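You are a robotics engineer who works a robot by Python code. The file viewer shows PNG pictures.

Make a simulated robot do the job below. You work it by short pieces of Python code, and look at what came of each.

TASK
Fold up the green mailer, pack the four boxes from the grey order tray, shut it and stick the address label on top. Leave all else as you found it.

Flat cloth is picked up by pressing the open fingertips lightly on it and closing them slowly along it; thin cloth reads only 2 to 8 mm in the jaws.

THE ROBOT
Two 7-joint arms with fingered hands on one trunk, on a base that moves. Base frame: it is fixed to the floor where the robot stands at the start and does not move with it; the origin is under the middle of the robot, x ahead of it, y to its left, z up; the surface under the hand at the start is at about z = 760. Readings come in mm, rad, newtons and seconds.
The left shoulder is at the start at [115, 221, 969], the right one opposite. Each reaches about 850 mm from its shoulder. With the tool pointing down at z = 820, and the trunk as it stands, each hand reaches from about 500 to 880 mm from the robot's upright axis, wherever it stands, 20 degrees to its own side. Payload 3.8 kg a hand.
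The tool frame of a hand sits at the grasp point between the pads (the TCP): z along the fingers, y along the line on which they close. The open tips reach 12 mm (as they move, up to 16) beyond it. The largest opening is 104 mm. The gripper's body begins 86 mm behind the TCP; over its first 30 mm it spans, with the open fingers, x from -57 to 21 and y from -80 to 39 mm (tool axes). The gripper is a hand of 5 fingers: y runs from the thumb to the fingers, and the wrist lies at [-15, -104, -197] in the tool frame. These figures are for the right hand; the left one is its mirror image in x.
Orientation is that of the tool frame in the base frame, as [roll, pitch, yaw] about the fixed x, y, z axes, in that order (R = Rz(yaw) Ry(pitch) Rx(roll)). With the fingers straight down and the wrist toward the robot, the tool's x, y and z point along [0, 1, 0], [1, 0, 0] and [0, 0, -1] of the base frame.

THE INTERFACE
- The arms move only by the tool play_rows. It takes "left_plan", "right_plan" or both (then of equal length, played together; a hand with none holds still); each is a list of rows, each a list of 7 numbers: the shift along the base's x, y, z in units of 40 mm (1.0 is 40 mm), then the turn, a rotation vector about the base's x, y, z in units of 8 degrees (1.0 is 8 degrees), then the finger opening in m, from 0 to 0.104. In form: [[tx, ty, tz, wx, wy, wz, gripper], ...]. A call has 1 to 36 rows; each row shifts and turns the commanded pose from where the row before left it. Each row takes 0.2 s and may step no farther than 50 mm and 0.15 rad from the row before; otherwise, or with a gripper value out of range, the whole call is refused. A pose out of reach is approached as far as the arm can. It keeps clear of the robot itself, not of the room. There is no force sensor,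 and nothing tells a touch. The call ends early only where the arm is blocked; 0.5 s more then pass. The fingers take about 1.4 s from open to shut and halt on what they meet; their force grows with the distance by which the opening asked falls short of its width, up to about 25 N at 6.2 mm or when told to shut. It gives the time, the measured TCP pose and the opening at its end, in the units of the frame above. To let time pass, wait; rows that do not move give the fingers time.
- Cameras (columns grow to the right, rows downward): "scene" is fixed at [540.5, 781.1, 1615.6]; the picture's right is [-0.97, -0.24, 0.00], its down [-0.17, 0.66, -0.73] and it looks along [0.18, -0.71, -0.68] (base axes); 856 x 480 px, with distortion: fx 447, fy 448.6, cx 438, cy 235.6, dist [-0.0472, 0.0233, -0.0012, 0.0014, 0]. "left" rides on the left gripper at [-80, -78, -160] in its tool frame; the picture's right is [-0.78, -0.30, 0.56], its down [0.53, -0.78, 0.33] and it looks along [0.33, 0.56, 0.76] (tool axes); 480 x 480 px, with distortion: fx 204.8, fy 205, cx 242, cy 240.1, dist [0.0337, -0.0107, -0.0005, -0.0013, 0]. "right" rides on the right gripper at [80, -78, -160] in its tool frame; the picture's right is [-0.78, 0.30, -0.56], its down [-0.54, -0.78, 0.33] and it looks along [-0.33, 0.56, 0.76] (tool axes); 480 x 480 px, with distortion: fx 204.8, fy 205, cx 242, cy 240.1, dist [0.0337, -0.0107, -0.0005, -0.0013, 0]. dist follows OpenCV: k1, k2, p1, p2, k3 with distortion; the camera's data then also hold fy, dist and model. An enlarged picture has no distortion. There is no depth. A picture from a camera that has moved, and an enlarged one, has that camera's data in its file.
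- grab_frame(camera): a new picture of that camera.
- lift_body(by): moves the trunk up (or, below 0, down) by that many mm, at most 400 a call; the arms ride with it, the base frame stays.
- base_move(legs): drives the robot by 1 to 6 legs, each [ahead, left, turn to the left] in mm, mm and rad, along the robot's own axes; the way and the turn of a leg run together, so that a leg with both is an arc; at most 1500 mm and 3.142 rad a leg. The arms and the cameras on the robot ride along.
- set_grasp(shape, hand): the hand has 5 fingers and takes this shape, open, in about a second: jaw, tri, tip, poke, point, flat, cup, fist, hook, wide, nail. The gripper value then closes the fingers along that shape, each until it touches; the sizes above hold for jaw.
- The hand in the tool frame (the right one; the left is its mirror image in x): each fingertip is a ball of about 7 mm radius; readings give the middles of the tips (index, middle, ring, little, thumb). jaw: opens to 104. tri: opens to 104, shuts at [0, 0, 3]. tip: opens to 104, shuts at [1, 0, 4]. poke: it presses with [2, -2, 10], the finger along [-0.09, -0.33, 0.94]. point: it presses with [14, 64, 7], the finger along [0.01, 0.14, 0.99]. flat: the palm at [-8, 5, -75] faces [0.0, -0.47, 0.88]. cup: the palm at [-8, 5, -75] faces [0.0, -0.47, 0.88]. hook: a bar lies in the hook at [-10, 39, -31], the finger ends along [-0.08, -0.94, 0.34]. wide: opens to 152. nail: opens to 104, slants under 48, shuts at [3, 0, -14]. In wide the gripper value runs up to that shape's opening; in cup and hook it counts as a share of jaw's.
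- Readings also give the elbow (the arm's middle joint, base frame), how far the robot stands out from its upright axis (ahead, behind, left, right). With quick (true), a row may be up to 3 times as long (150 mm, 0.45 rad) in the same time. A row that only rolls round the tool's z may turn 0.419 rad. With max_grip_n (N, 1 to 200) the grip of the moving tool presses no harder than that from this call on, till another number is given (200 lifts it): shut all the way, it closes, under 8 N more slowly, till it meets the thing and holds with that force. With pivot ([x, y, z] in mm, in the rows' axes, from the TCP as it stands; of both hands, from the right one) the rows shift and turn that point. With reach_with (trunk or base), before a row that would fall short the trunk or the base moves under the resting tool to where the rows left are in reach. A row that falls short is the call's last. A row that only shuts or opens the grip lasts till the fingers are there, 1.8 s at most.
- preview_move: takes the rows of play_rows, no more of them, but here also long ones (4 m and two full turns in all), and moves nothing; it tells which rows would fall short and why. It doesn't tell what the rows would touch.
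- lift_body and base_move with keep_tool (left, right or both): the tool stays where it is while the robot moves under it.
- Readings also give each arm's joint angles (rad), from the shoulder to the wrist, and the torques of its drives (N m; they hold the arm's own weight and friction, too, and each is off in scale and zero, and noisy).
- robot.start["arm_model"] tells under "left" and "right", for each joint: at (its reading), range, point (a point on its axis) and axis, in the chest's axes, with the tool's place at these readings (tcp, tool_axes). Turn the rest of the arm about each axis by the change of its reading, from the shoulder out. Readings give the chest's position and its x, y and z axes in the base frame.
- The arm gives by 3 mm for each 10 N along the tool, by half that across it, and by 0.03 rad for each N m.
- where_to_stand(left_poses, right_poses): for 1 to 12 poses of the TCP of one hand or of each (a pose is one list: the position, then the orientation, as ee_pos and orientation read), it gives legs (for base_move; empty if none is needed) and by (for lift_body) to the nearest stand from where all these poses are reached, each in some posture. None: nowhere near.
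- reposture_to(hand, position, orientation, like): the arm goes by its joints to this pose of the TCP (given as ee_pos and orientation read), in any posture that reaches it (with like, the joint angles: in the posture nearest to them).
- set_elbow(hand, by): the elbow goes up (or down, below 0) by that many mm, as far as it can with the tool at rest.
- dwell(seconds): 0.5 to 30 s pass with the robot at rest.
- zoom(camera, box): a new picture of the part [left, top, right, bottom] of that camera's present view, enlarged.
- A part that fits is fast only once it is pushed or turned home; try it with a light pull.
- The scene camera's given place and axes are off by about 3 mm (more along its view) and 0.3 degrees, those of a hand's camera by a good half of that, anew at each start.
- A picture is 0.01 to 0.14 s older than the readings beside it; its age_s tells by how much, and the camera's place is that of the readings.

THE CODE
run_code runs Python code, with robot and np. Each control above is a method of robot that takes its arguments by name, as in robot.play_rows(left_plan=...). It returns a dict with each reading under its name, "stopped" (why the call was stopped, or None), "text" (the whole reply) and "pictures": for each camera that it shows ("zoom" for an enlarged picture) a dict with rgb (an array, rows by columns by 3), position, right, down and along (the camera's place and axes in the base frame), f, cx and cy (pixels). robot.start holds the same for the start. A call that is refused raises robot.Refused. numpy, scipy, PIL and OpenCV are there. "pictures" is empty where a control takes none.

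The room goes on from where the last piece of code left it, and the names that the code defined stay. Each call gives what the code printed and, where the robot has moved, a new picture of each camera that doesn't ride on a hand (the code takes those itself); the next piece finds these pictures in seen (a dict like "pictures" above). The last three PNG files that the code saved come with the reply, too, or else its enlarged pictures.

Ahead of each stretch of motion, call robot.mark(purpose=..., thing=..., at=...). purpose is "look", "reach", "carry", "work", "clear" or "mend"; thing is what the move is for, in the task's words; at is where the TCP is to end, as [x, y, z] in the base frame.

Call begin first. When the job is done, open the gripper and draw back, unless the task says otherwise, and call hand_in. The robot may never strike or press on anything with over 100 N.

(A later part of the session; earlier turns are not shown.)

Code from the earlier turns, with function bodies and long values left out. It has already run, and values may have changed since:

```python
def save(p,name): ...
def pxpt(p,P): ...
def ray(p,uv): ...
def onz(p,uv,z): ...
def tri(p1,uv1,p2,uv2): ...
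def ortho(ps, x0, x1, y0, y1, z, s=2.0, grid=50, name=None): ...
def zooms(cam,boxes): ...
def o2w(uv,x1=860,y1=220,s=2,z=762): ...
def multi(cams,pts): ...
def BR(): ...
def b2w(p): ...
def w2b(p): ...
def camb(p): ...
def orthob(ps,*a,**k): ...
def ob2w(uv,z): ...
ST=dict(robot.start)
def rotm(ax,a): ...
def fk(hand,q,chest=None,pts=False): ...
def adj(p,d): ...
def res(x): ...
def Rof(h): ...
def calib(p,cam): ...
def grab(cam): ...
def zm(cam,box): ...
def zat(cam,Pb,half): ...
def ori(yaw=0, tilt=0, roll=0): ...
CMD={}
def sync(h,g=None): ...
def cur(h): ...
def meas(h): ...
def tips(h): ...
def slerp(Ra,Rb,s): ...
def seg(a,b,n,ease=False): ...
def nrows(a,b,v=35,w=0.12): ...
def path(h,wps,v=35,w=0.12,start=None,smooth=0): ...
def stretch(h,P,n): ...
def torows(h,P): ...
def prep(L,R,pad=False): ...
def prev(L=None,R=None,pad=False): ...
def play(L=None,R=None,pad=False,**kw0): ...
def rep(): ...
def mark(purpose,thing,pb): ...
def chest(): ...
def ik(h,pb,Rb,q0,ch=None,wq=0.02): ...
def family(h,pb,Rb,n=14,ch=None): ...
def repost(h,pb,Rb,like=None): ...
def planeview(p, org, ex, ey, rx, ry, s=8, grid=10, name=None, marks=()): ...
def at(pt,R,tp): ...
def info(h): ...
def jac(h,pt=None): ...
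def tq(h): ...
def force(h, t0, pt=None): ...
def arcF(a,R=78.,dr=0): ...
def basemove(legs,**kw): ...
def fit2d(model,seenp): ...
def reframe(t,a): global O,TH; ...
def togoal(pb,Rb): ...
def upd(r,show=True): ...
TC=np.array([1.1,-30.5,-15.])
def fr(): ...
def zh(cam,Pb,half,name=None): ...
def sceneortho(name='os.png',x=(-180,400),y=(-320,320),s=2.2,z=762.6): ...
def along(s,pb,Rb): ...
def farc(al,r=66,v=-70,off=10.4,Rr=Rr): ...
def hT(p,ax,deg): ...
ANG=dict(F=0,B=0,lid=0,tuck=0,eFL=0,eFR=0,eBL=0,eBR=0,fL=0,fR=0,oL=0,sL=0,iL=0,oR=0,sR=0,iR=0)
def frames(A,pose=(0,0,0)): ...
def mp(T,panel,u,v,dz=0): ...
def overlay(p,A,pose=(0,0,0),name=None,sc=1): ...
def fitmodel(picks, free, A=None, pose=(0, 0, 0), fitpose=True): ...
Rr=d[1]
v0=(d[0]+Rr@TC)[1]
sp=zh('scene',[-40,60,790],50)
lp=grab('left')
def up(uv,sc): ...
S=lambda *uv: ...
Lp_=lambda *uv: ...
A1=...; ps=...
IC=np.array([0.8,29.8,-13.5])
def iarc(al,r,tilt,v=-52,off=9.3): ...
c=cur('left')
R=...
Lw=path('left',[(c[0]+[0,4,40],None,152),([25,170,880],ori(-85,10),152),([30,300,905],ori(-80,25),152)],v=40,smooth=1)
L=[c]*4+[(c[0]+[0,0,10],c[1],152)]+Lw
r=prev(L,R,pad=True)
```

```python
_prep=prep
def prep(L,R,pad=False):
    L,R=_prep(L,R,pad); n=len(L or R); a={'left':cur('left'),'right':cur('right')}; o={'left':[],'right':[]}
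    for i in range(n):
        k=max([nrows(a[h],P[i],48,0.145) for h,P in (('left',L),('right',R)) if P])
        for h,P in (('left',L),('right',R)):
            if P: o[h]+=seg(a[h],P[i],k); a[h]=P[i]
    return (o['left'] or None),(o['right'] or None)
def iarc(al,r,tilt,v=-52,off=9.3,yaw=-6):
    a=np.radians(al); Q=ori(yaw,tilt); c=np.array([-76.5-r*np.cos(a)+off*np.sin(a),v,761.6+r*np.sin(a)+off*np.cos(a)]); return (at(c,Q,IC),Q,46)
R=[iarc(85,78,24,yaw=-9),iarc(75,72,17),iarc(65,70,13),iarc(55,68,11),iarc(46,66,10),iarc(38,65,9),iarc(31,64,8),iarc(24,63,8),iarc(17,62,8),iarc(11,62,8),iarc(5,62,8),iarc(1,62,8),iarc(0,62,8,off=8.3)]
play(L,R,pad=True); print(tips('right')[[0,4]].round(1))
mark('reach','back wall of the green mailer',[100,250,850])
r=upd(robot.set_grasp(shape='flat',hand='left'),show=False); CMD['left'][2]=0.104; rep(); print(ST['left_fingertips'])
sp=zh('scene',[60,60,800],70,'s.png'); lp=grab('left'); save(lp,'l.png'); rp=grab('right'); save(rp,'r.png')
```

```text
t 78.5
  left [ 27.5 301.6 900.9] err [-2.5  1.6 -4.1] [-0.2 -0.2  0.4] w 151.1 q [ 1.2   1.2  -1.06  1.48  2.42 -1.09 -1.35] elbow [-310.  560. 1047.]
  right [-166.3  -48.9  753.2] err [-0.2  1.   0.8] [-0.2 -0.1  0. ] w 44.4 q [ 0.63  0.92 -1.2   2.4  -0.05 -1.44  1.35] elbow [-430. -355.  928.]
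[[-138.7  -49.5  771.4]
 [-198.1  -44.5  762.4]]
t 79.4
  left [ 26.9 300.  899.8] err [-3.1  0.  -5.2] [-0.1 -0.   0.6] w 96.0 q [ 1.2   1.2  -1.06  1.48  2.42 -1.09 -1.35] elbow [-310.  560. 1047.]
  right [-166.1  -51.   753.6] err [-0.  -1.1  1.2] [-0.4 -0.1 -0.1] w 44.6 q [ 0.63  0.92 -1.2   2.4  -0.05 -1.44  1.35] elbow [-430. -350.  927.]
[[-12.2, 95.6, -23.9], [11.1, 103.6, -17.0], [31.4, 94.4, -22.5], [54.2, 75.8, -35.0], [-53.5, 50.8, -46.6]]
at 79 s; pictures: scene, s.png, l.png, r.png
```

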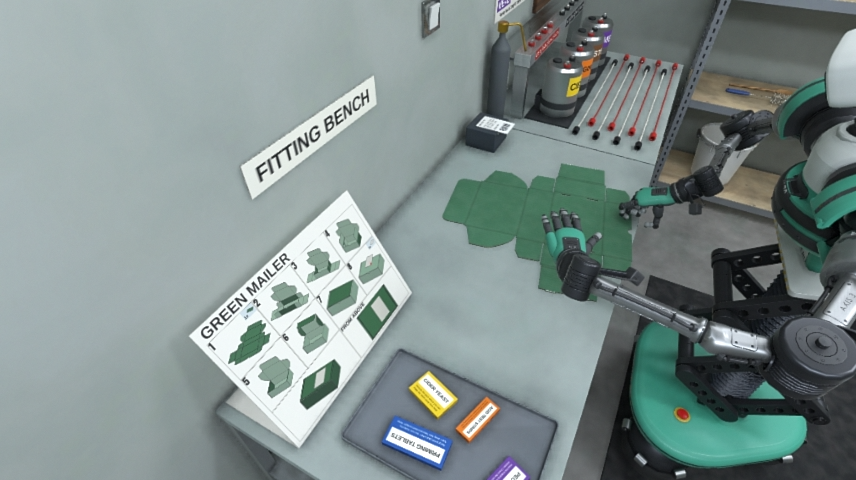

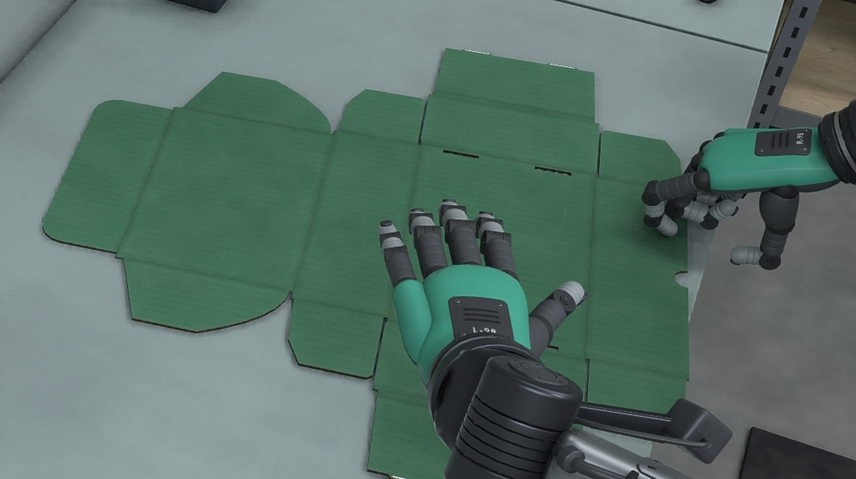

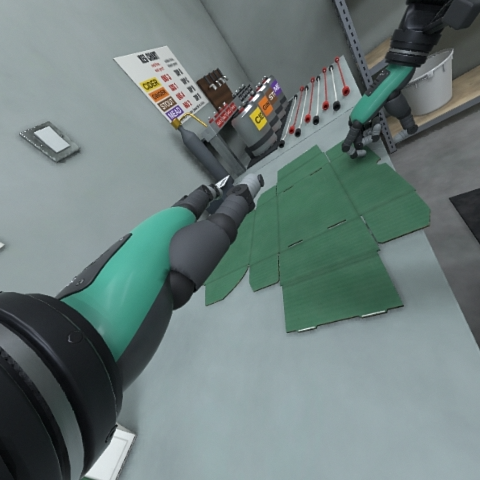

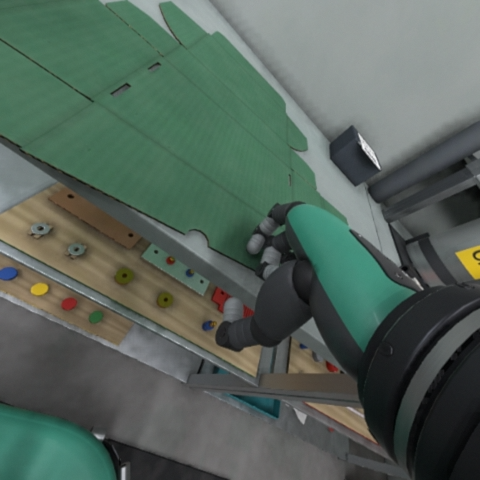

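```python
R=[iarc(8,63,8),iarc(22,65,10),iarc(38,67,13),iarc(54,69,17),iarc(68,72,21)]
mark('mend','front wall of the green mailer',R[-1][0])
play(None,R); print(tips('right')[[0,4]].round(1))
sp=zh('scene',[-60,40,790],45); lp=zh('left',[-100,0,780],70)
overlay(sp,dict(ANG,F=35,eFL=0),name='s.png',sc=1.5); overlay(lp,dict(ANG,F=35,eFL=0),name='l.png',sc=2);
```

```text
t 80.9
  left [ 27.3 299.9 899.6] err [-2.7 -0.1 -5.4] [-0.1 -0.   0.4] w 96.0 q [ 1.2   1.2  -1.06  1.48  2.42 -1.1  -1.35] elbow [-310.  560. 1047.]
  right [-118.8  -49.1  809.3] err [-1.   1.3  0.7] [-0.3 -0.   0.1] w 44.4 q [ 0.7   0.9  -1.18  2.42 -0.19 -1.44  1.35] elbow [-418. -348.  929.]
[[ -96.   -49.1  833.2]
 [-151.9  -44.7  811.1]]
at 81 s; pictures: scene, s.png, l.png
```

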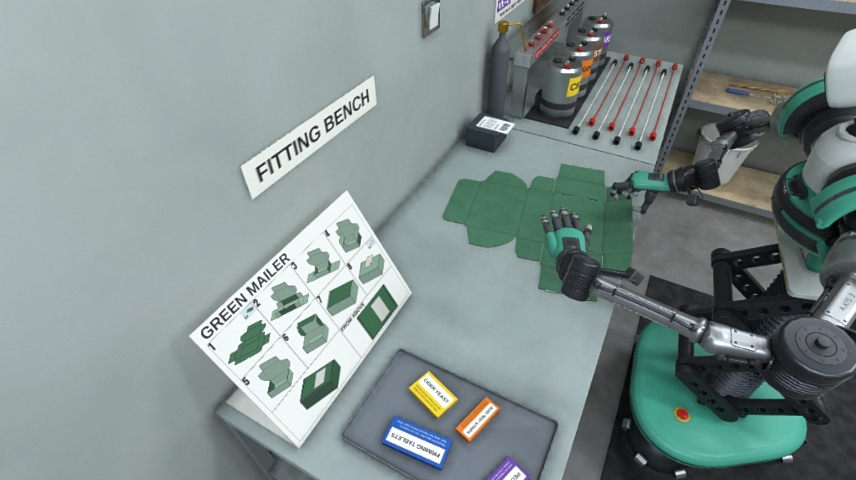

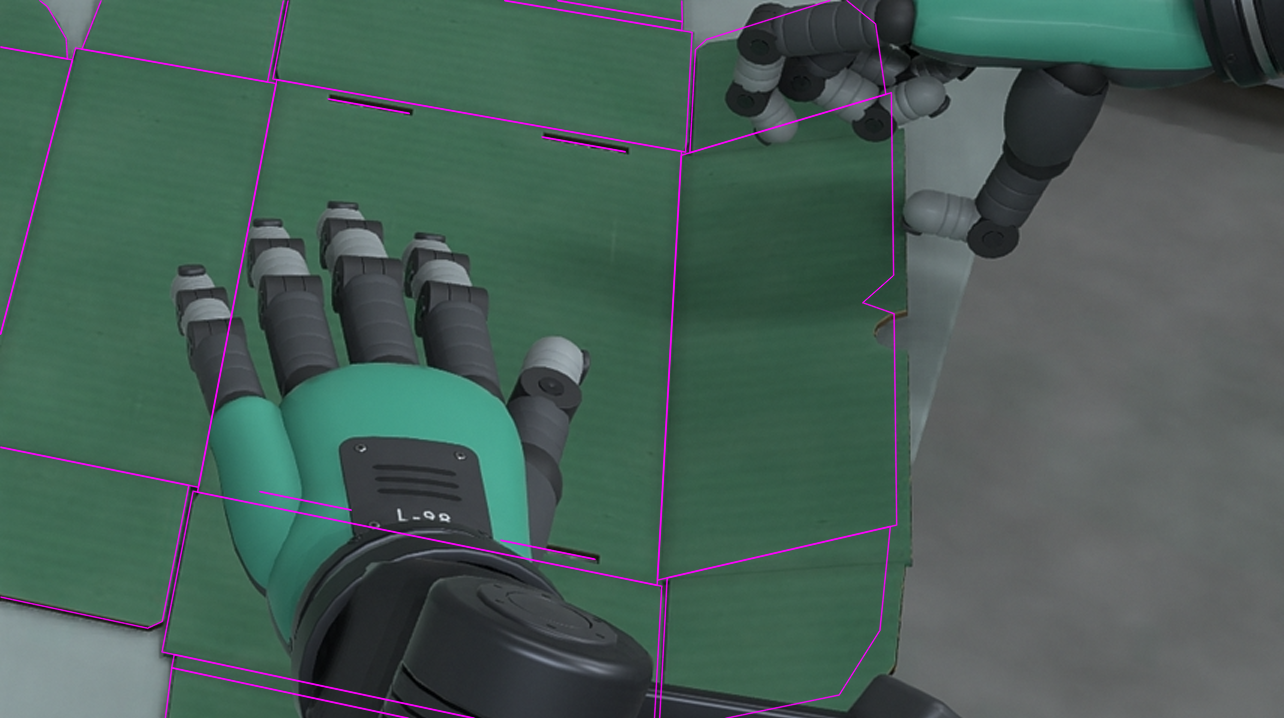

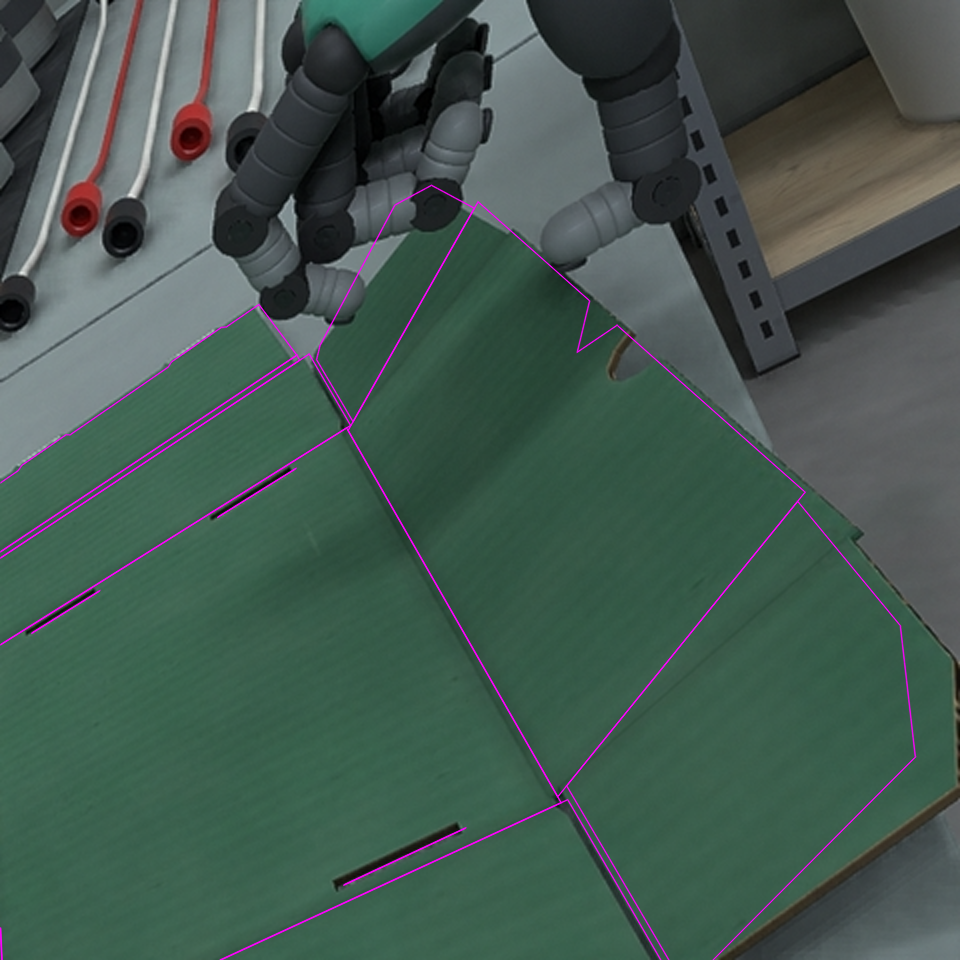

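```python
rp=zh('right',[-110,20,780],70,'r.png')
A1,ps=fitmodel([(sp,S(330,98),'floor',56,-114),(sp,S(411,112),'floor',24.7,-114),(sp,S(545,135),'floor',-25,-114),(sp,S(628,150),'floor',-56.4,-114),(sp,S(598,558),'floor',-56.4,113.5),(lp,Lp_(335,885),'floor',-25,114),(lp,Lp_(461,826),'floor',-56.4,114),
 (sp,S(907,313),'F',-154.5,-10.5,1),(sp,S(911,565),'F',-154.5,118,1),(lp,Lp_(862,535),'F',-154.5,118,1),(lp,Lp_(633,335),'F',-154.5,-10.5,1),(lp,Lp_(953,657),'eFL',-149,165,1),(sp,S(895,667),'eFL',-149,165,1)],['F','eFL'],A=dict(ANG,F=25))
overlay(sp,A1,ps,name='s.png',sc=1.5); overlay(lp,A1,ps,name='l.png',sc=2); overlay(rp,A1,ps,name='r.png',sc=2);
```

```text
pose [ 0.1 -1.  -0.3] {'F': 21.2, 'eFL': 1.1} res [0.5 0.  0.8 0.4 1.4 1.3 0.6 0.6 1.3 1.7 2.6 1.3 2.2]
at 81 s; pictures: s.png, l.png, r.png
```

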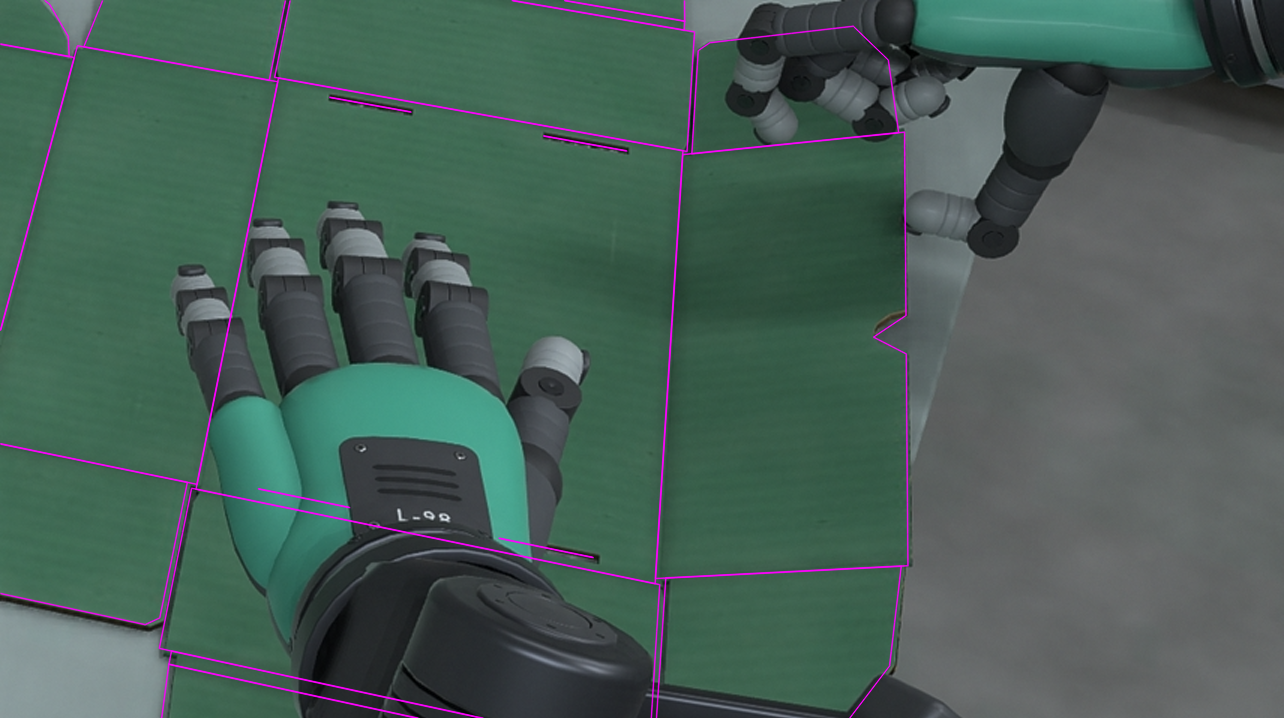

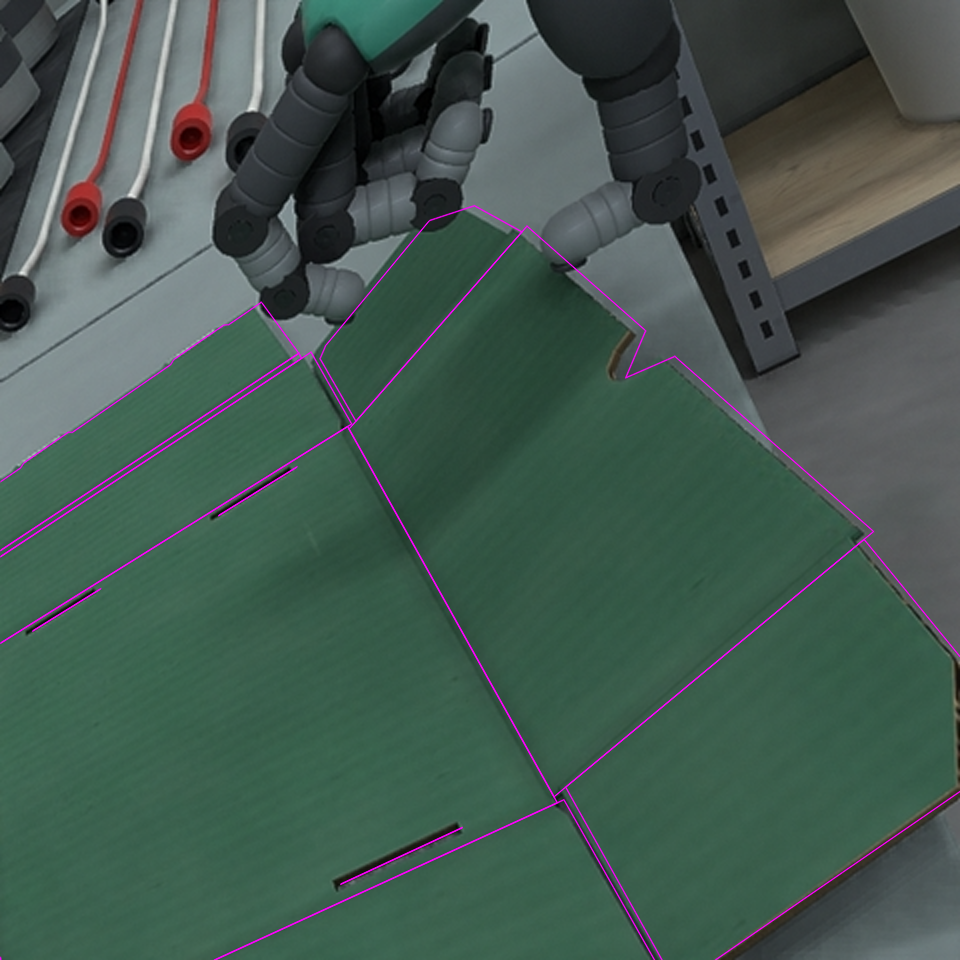

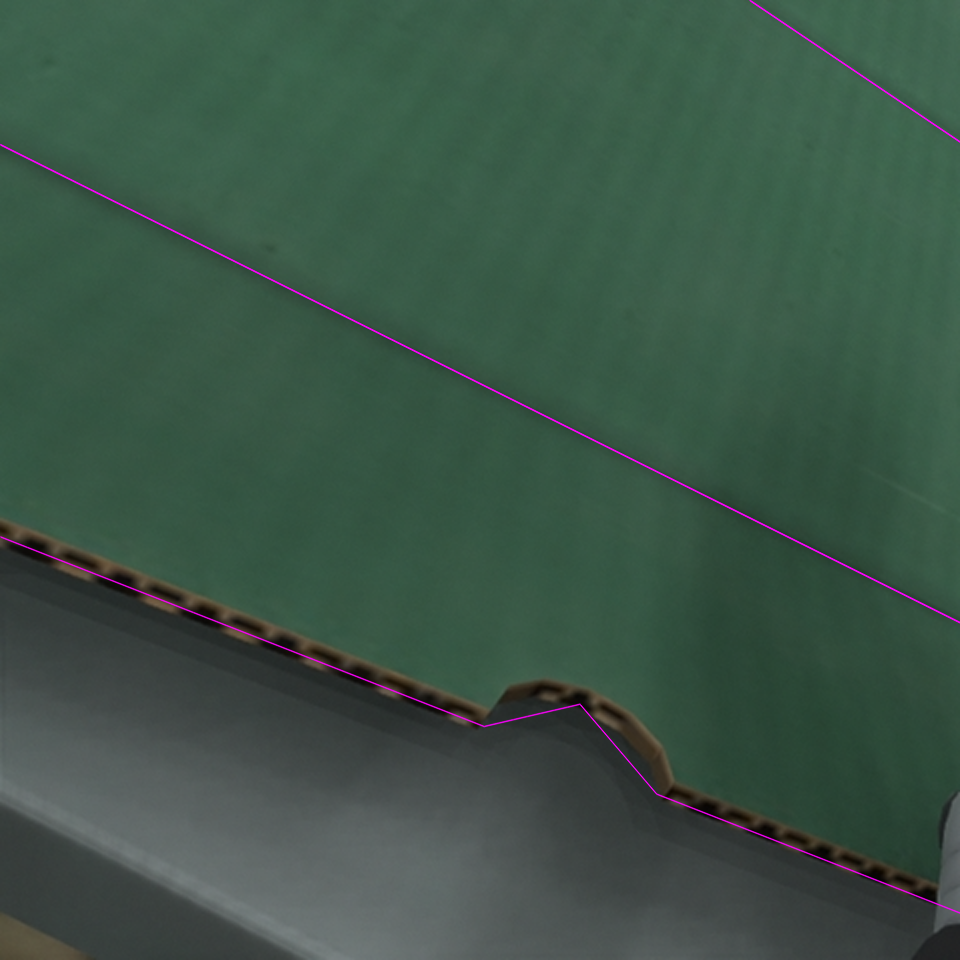

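```python
ANG.update(F=22,eFL=0); sync('left'); sync('right')
ML=np.array([11.1,103.6,-17.0])
RP=ori(-80,2)
Rr=ori(14,28)
L=path('left',[(at([38,168,800],RP,ML),RP,104),(at([36,165,775],RP,ML),RP,104,14)],v=32,smooth=1)
R=path('right',[(at([-172,-20,812],ori(0,26),TC),ori(0,26),46),(at([-176,70,795],Rr,TC),Rr,46),(at([-170,85,778],Rr,TC),Rr,46,16)],v=32,smooth=1)
R2=[farc(a,v=85,Rr=Rr) for a in (23,34,48,63,78,93,108,121,131,138,141)]
r=prev(L,R); prev(None,R+R2)
mark('reach','front wall of the green mailer',R[-1][0])
if 'fall short' not in r['text']:
    play(L,R); t0L=tq('left'); print(tips('left').round(1),tips('right')[[0,4]].round(1))
    for z_ in (767,763.5,760):
        play([(at([36,165,z_],RP,ML),RP,104)]); F=force('left',t0L,ML); print(F.round(1),tips('left')[:3,2].round(1))
        if F[2]>10: break
    save(grab('right'),'r.png'); save(grab('left'),'l.png')
```

```text
preview 8 rows: every row is in reach
left fingertips at the last pose, as now bent (base frame): [[424.0, -83.0, 777.0], [448.0, -90.0, 773.0], [467.0, -78.0, 777.0], [487.0, -54.0, 788.0], [390.0, -47.0, 799.0]]
right fingertips at the last pose, as now bent (base frame): [[289.0, -149.0, 797.0], [246.0, -168.0, 810.0], [243.0, -185.0, 816.0], [241.0, -197.0, 821.0], [236.0, -160.0, 768.0]]
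preview 19 rows: every row is in reach
right fingertips at the last pose, as now bent (base frame): [[427.0, -156.0, 830.0], [384.0, -174.0, 844.0], [381.0, -191.0, 849.0], [379.0, -203.0, 855.0], [374.0, -166.0, 802.0]]
t 82.9
  left [  8.5 265.3 755.1] err [1.3 0.9 0.7] [-0.3  0.3 -0. ] w 96.0 q [ 1.25  1.03 -1.34  1.52  1.93 -0.93 -1.08] elbow [-277.  529. 1021.]
  right [-137.1   92.   777.6] err [-0.3 -0.1 -1.5] [-0.   0.2 -0.4] w 44.4 q [ 0.69  0.61 -1.4   2.24 -0.47 -1.24  1.27] elbow [-391. -280.  880.]
[[ 13.2 169.  783.1]
 [ 38.1 164.3 779.4]
 [ 57.  177.  783. ]
 [ 75.8 201.3 794. ]
 [-21.7 204.3 805.1]] [[-118.3   98.8  804. ]
 [-169.7   85.2  775.5]]
t 83.6
  left [  9.1 264.1 748.8] err [ 1.9 -0.4  2.4] [-0.3  0.3 -0.1] w 96.0 q [ 1.24  1.02 -1.34  1.5   1.93 -0.92 -1.09] elbow [-273.  528. 1020.]
  right [-137.2   91.8  777.2] err [-0.4 -0.3 -1.9] [-0.1  0.2  0. ] w 44.4 q [ 0.69  0.62 -1.4   2.24 -0.46 -1.23  1.27] elbow [-390. -286.  880.]
[-0.2 -0.2  0.2] [776.8 773.1 776.7]
t 84.2
  left [ 10.6 264.8 746.8] err [3.4 0.4 3.9] [-0.4  0.3 -0. ] w 96.0 q [ 1.23  1.02 -1.34  1.5   1.93 -0.91 -1.1 ] elbow [-275.  527. 1017.]
  right [-137.2   91.8  777.4] err [-0.4 -0.3 -1.7] [-0.1  0.2  0. ] w 44.4 q [ 0.69  0.62 -1.4   2.24 -0.46 -1.23  1.27] elbow [-390. -286.  880.]
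[-0.4  0.9  1.3] [775.  771.3 774.9]
t 84.9
  left [  9.6 263.5 742.8] err [ 2.4 -1.   3.4] [-0.6  0.1  0.1] w 96.0 q [ 1.22  1.02 -1.34  1.49  1.94 -0.91 -1.11] elbow [-270.  529. 1019.]
  right [-137.4   91.9  777.4] err [-0.6 -0.2 -1.7] [-0.1  0.2  0. ] w 44.4 q [ 0.69  0.62 -1.4   2.24 -0.46 -1.23  1.27] elbow [-390. -286.  880.]
[0.2 0.4 2.5] [771.3 768.6 771.4]
at 85 s; pictures: scene, r.png, l.png
```

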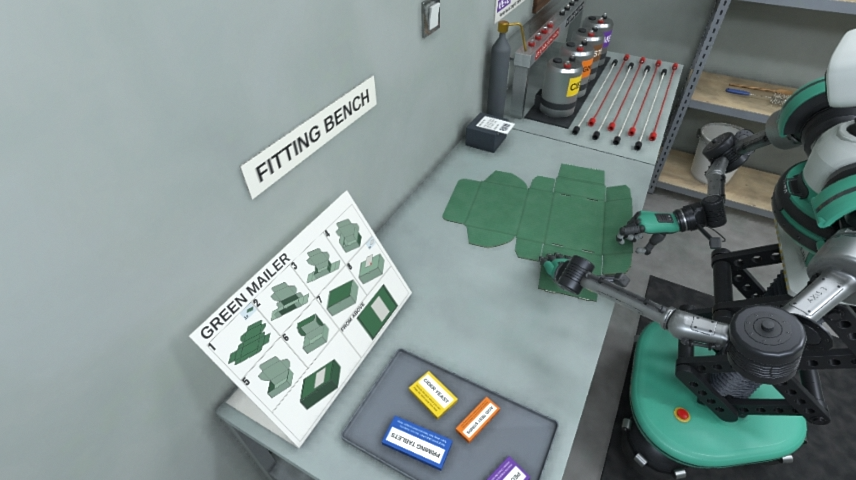

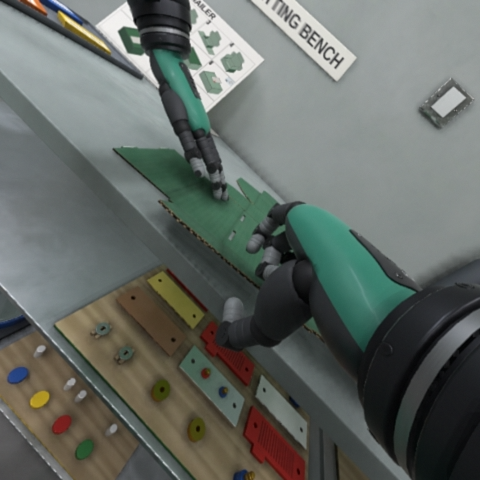

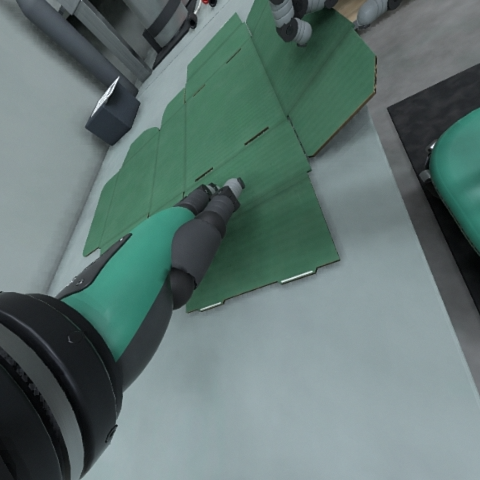

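```python
play([(at([36,167,755],RP,ML),RP,104),(at([36,167,751],RP,ML),RP,104)]); print(force('left',t0L,ML).round(1),tips('left').round(1))
mark('work','front wall of the green mailer',R2[-1][0])
play(None,R2); print(tq('right'),tips('right')[4].round(1))
sp=zh('scene',[-30,60,790],45); lp=zh('left',[-60,90,790],90)
overlay(sp,dict(ANG,F=138),name='s.png',sc=1.5); overlay(lp,dict(ANG,F=138),name='l.png',sc=2);
```

```text
t 85.8
  left [  9.2 265.3 737.1] err [ 2.  -1.2  6.7] [-1.5 -0.4  0.1] w 96.0 q [ 1.2   1.02 -1.33  1.48  1.96 -0.89 -1.14] elbow [-276.  527. 1015.]
  right [-137.7   92.7  777.3] err [-0.9  0.6 -1.8] [-0.1  0.1  0. ] w 44.4 q [ 0.69  0.62 -1.4   2.24 -0.46 -1.23  1.27] elbow [-390. -286.  880.]
[0.4 0.6 7.1] [[ 14.2 169.8 768.3]
 [ 38.3 162.5 767.7]
 [ 57.3 176.6 767.6]
 [ 76.1 202.2 778.1]
 [-21.2 205.1 787.6]]
t 88.5
  left [ 12.1 265.3 739.1] err [ 4.9 -1.1  8.7] [-2.  -0.6  0.6] w 96.0 q [ 1.2   1.02 -1.32  1.48  1.97 -0.89 -1.14] elbow [-274.  528. 1015.]
  right [7.000e-01 9.010e+01 8.141e+02] err [-0.8 -2.   1.4] [-0.1  0.1  0. ] w 46.1 q [ 0.92  0.48 -1.23  1.93 -0.12 -1.05  1.12] elbow [-324. -258.  906.]
[ 1.442e+01  8.000e-02  5.920e+00  3.490e+00 -7.000e-01  4.200e-01
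 -1.000e-02] [-32.9  83.4 813. ]
at 88 s; pictures: scene, s.png, l.png
```

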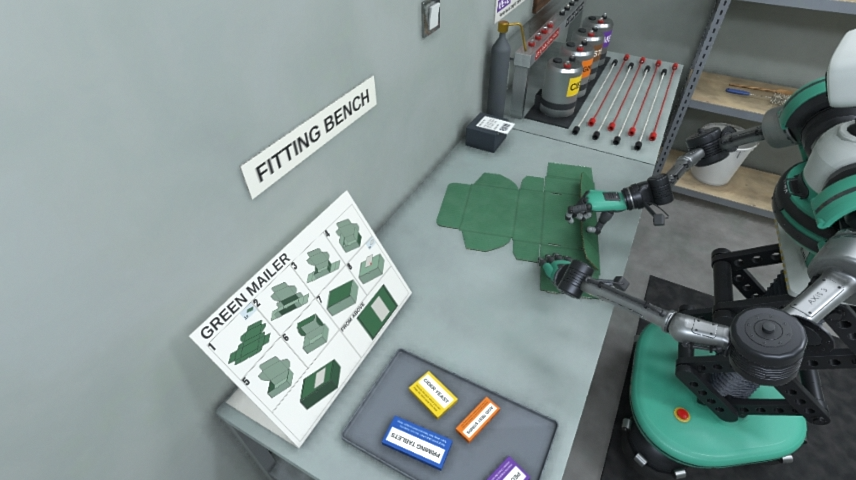

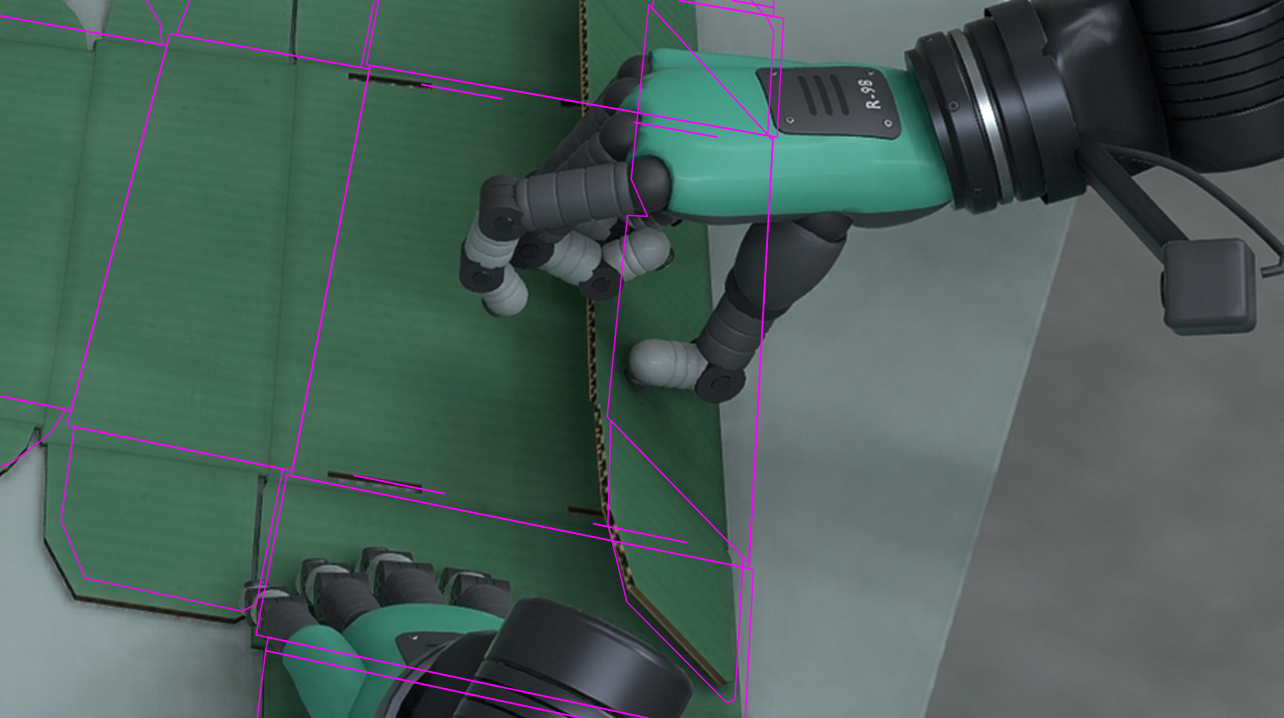

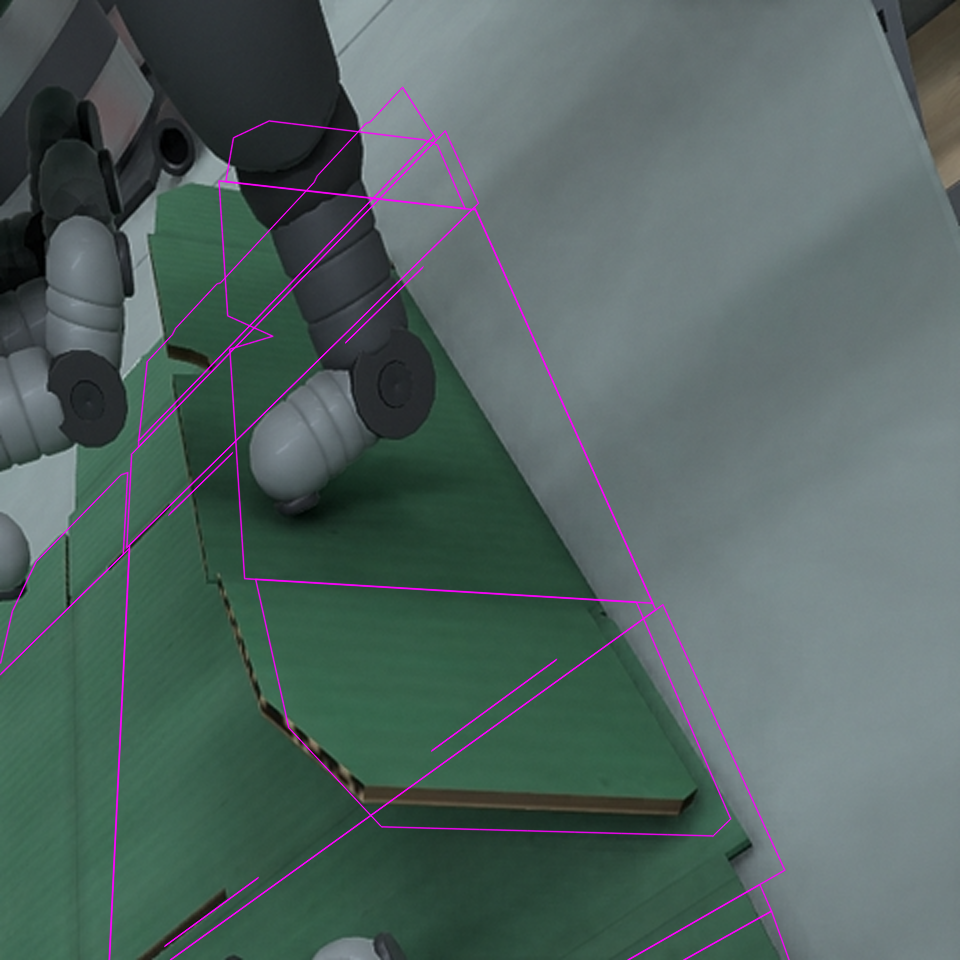

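```python
A1,ps=fitmodel([(sp,S(349,76),'floor',56,-114),(sp,S(431,86),'floor',24.7,-114),(sp,S(329,475),'floor',56,113.5),(sp,S(420,487),'floor',24.7,113.5),(sp,S(569,510),'floor',-25,113.5),(lp,Lp_(225,893),'floor',-25,114),(lp,Lp_(752,845),'oL',-78,199.4),
 (sp,S(594,403),'F',-154.5,118),(lp,Lp_(207,581),'F',-154.5,118),(lp,Lp_(168,352),'F',-154.5,-10.5),(lp,Lp_(362,794),'eFL',-136.5,190),(lp,Lp_(685,806),'eFL',-84,190),(sp,S(630,588),'eFL',-136.5,190)],['F','eFL'],A=dict(ANG,F=135))
reframe(ps[:2],np.radians(ps[2])); ANG.update(A1); print(tips('right')[[0,4]].round(1),tips('left').round(1))
overlay(lp,ANG,name='l.png',sc=2);
```

```text
pose [21.7  4.3  3.5] {'F': 131.1, 'eFL': -5.6} res [ 3.2  3.8  7.3  7.2  7.4 39.8  8.6  2.4  3.5  2.3  3.   2.9  2.2]
frame [ 419.5 -246.6    0. ] 0.92 edge [array([-177.,   46.,  760.]), array([-104.,  337.,  760.])]
[[  3.3  92.8 840.5]
 [-49.6  82.3 813. ]] [[  6.  165.4 771.1]
 [ 31.2 158.  765.9]
 [ 50.5 171.2 770.3]
 [ 69.9 195.  781. ]
 [-27.2 203.1 790. ]]
at 88 s; pictures: l.png
```

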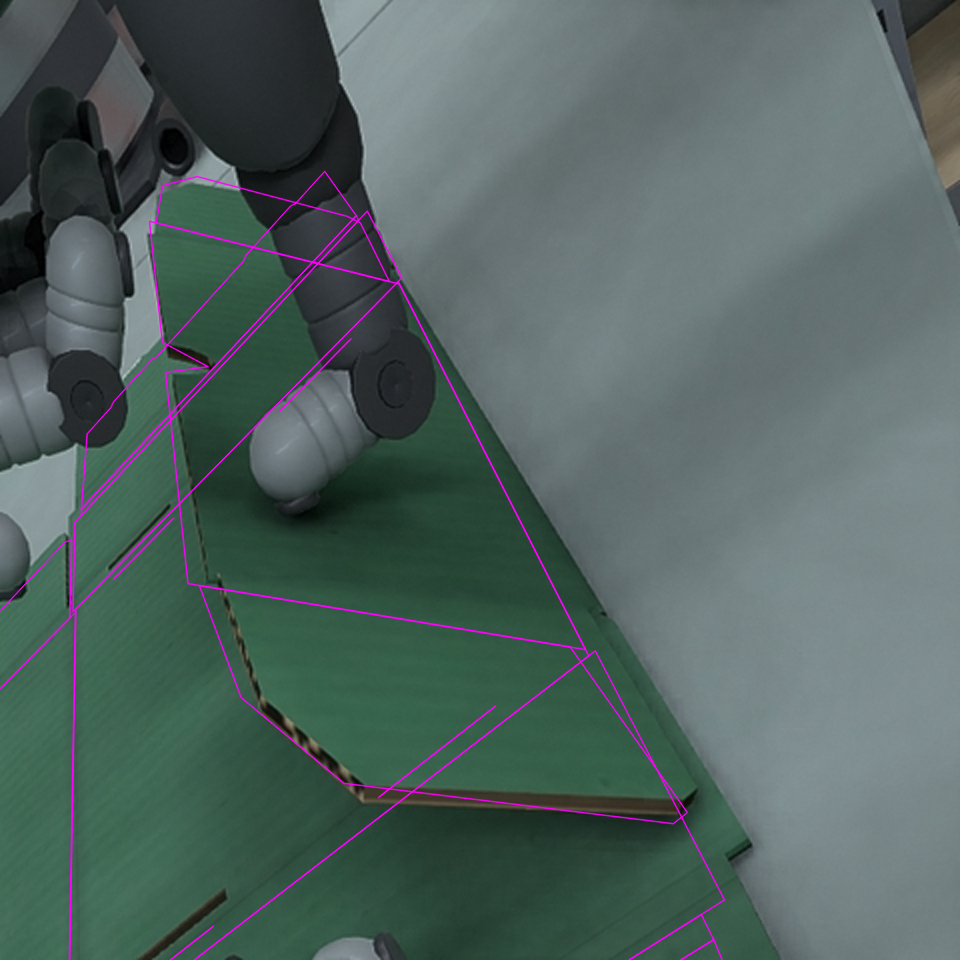

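```python
A1,ps=fitmodel([(sp,S(349,76),'floor',56,-114),(sp,S(431,86),'floor',24.7,-114),(sp,S(329,475),'floor',56,113.5),(sp,S(420,487),'floor',24.7,113.5),(sp,S(569,510),'floor',-25,113.5),(lp,Lp_(225,893),'floor',24.7,114),(lp,Lp_(752,845),'oL',-78,199.4),
 (sp,S(594,403),'F',-154.5,118),(lp,Lp_(207,581),'F',-154.5,118,-1),(lp,Lp_(168,352),'F',-154.5,-10.5),(lp,Lp_(362,794),'eFL',-136.5,190),(lp,Lp_(685,806),'eFL',-84,190),(sp,S(630,588),'eFL',-136.5,190)],['F','eFL'],A=dict(ANG,F=135))
reframe(ps[:2],np.radians(ps[2])); ANG.update(A1); print(tips('right')[[0,4]].round(1),tips('left').round(1))
overlay(lp,ANG,name='l.png',sc=2);
```

```text
pose [-4.  -5.4  1.2] {'F': 135.6, 'eFL': -0.9} res [0.5 0.6 0.7 0.4 0.7 1.7 0.7 1.7 1.1 0.8 0.7 0.3 1. ]
frame [ 415.6 -252.1    0. ] 2.08 edge [array([-172.,   55.,  760.]), array([-93., 344., 760.])]
[[  9.2  98.  840.5]
 [-43.8  88.7 813. ]] [[ 13.4 170.6 771.1]
 [ 38.5 162.7 765.9]
 [ 58.  175.5 770.3]
 [ 77.8 198.9 781. ]
 [-19.1 209.  790. ]]
at 88 s; pictures: l.png
```

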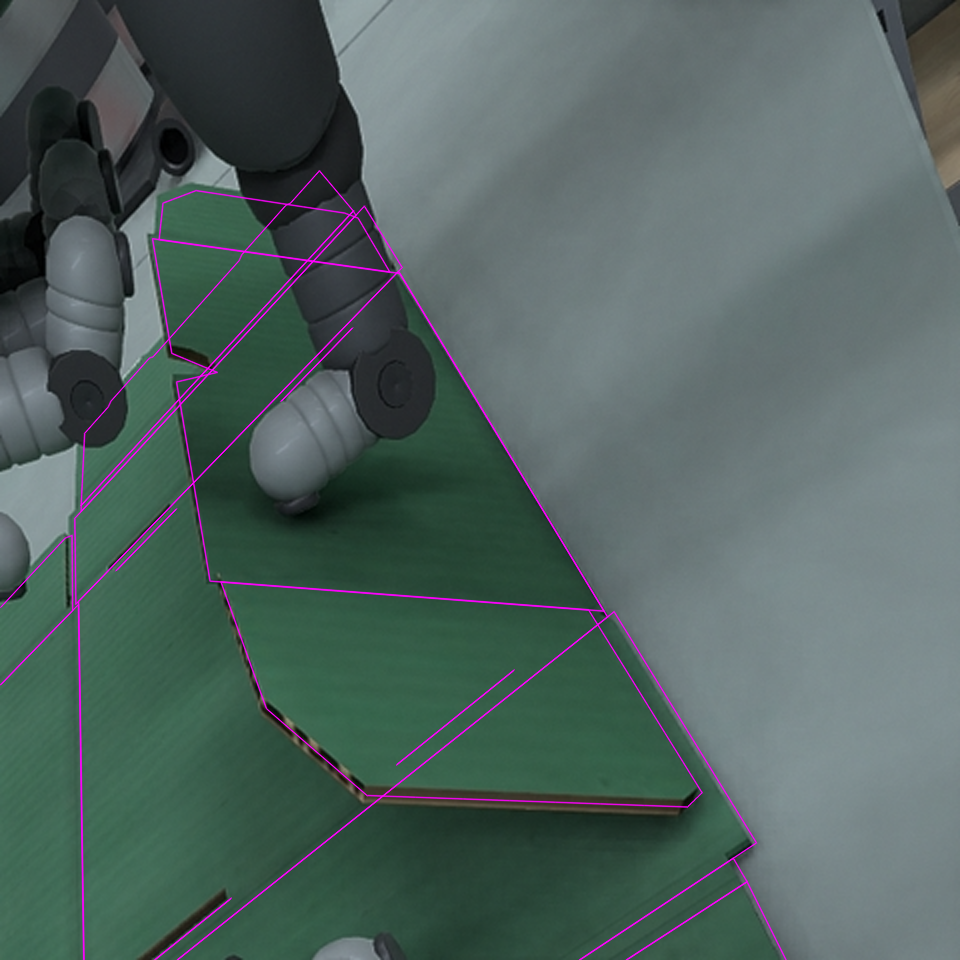

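```python
Rr=cur('right')[1]; v0=90; t0R=tq('right'); print(meas('right')[0]-cur('right')[0])
for al in (146,154,162,170):
    play(None,[farc(al,v=v0,Rr=Rr,r=62,off=9.5)]); F=force('right',t0R,TC); e=meas('right')[0]-cur('right')[0]; print(al,F.round(1),tips('right')[4].round(1))
    if F[2]>9 or e[2]>6.5: break
sp=zh('scene',[-30,60,790],45); lp=zh('left',[-60,90,790],90)
overlay(sp,dict(ANG,F=al-3),name='s.png',sc=1.5); overlay(lp,dict(ANG,F=al-3),name='l.png',sc=2);
```

```text
[-0.98065207 -1.97204235  1.40786742]
t 89.2
  left [ 16.5 267.8 740. ] err [ 5.5 -0.1  9.6] [-2.1 -0.6  1.2] w 96.0 q [ 1.19  1.02 -1.32  1.48  1.97 -0.88 -1.14] elbow [-252.  552. 1013.]
  right [-8.000e-01  9.470e+01  8.096e+02] err [-4.1  0.3  4. ] [-0.1  0.2  0.1] w 45.6 q [ 0.94  0.47 -1.24  1.88 -0.1  -1.03  1.13] elbow [-358. -226.  910.]
146 [-6.5 -3.   7.6] [-33.8  87.5 809.5]
t 89.9
  left [ 16.6 268.3 741.2] err [ 5.6  0.4 10.8] [-2.5 -0.6  1.5] w 96.0 q [ 1.19  1.02 -1.32  1.48  1.97 -0.88 -1.14] elbow [-251.  554. 1013.]
  right [  7.3  94.1 805.9] err [-1.5 -0.3  7.1] [-0.2  0.3 -0. ] w 44.4 q [ 0.94  0.46 -1.24  1.85 -0.11 -1.01  1.12] elbow [-356. -222.  909.]
154 [-6.  -4.5 11.5] [-25.5  90.  804.7]
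at 90 s; pictures: scene, s.png, l.png
```

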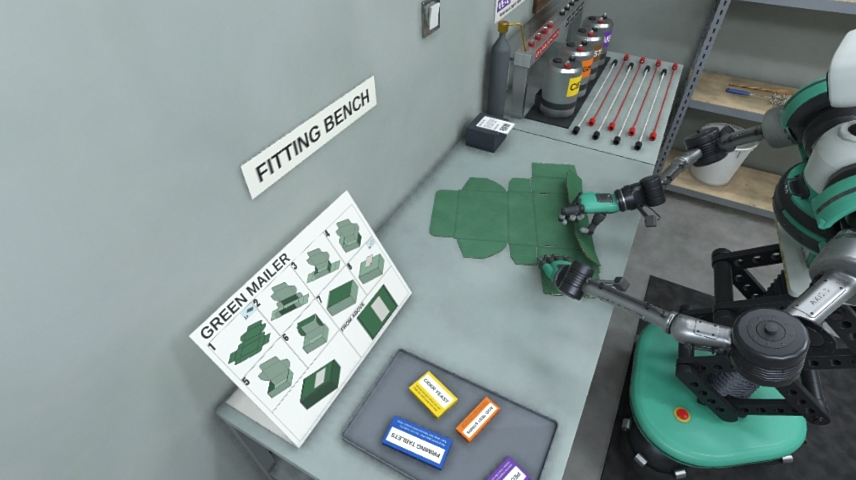

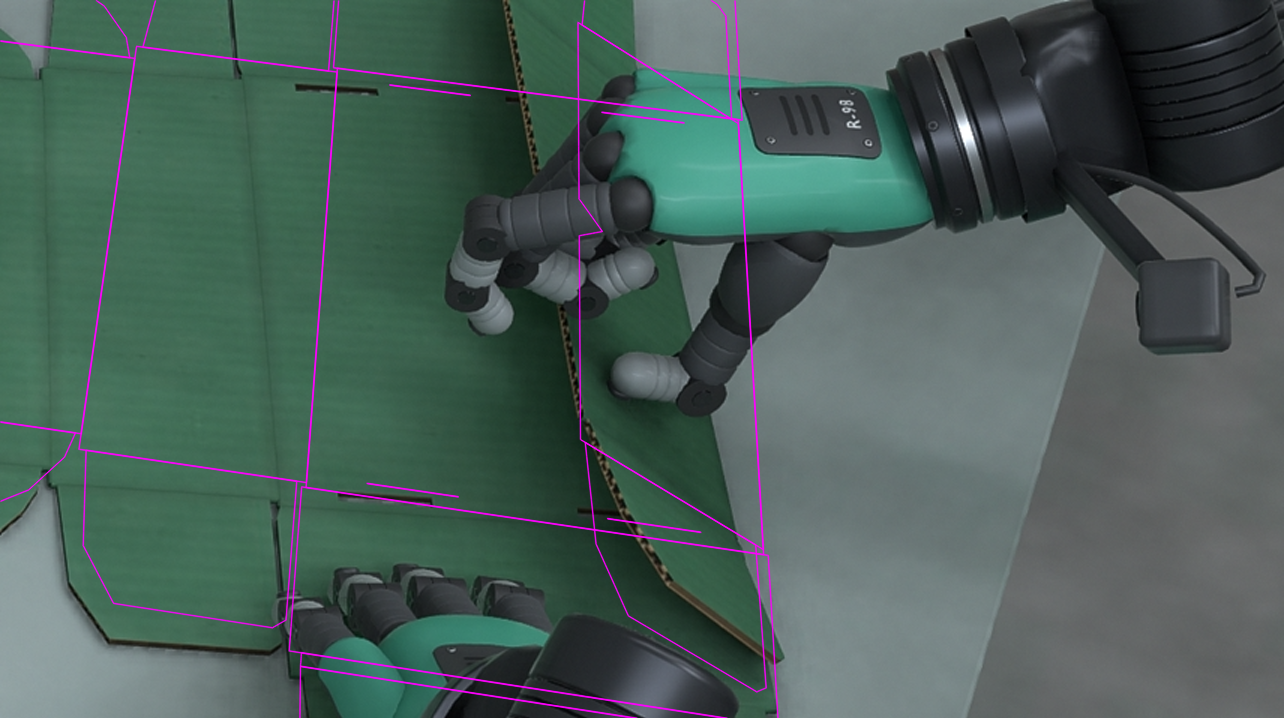

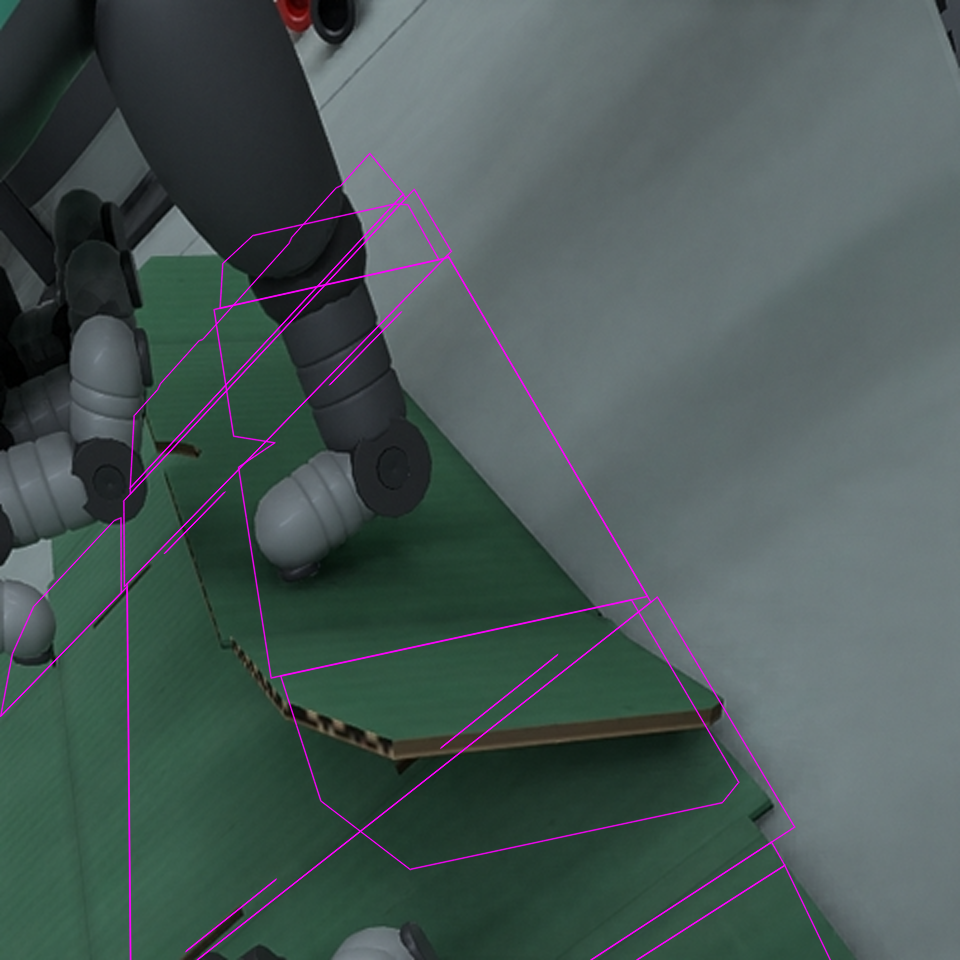

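```python
A1,ps=fitmodel([(sp,S(296,88),'floor',56,-114),(sp,S(378,92),'floor',24.7,-114),(sp,S(339,496),'floor',56,113.5),(sp,S(431,501),'floor',24.7,113.5),(sp,S(578,511),'floor',-25,113.5),(lp,Lp_(241,914),'floor',24.7,114),(lp,Lp_(773,806),'oL',-78,199.4),
 (lp,Lp_(221,644),'F',-154.5,118,-1),(lp,Lp_(158,446),'F',-154.5,-10.5),(lp,Lp_(393,749),'eFL',-136.5,190),(lp,Lp_(714,715),'eFL',-84,190),(sp,S(670,584),'eFL',-136.5,190)],['F','eFL'],A=dict(ANG,F=138,eFL=-15))
reframe(ps[:2],np.radians(ps[2])); v0=tips('right')[4][1]; Rr=cur('right')[1]; print(tips('right')[[0,4]].round(1))
R=[farc(a,v=v0,Rr=Rr,r=64) for a in (134,118,100,82,66)]
mark('clear','front wall of the green mailer',R[-1][0])
play(None,R)
sp=zh('scene',[0,40,790],55); lp=zh('left',[-70,90,790],100)
ANG.update(F=72,eFL=0); overlay(sp,ANG,name='s.png',sc=1.5); overlay(lp,ANG,name='l.png',sc=2);
print([w2b(fk(h,ST[h+'_joint angles'],pts=True)[2][1]).round(0) for h in ('left','right')])
```

```text
pose [22.8  2.9  6.5] {'F': 141.7, 'eFL': -8.8} res [0.3 0.5 0.8 0.6 0.6 1.7 0.3 0.7 0.8 0.6 0.6 1.5]
frame [ 438.3 -248.3    0. ] 8.54 edge [array([-188.,   73.,  760.]), array([-77., 352., 760.])]
[[ 14.5  95.6 832.2]
 [-38.2  91.9 804.7]]
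t 91.5
  left [ 22.4 263.4 739.6] err [ 4.3 -1.1  9.2] [-2.2 -0.   0.9] w 96.0 q [ 1.19  1.02 -1.32  1.48  1.97 -0.89 -1.15] elbow [-211.  579. 1014.]
  right [-78.7  91.6 817.9] err [-0.6 -0.9  0.6] [0.1 0.1 0.1] w 46.2 q [ 0.85  0.6  -1.26  2.13 -0.19 -1.14  1.17] elbow [-441. -205.  905.]
[array([-431.,  424., 1100.]), array([-564.,    2., 1111.])]
at 92 s; pictures: scene, s.png, l.png
```

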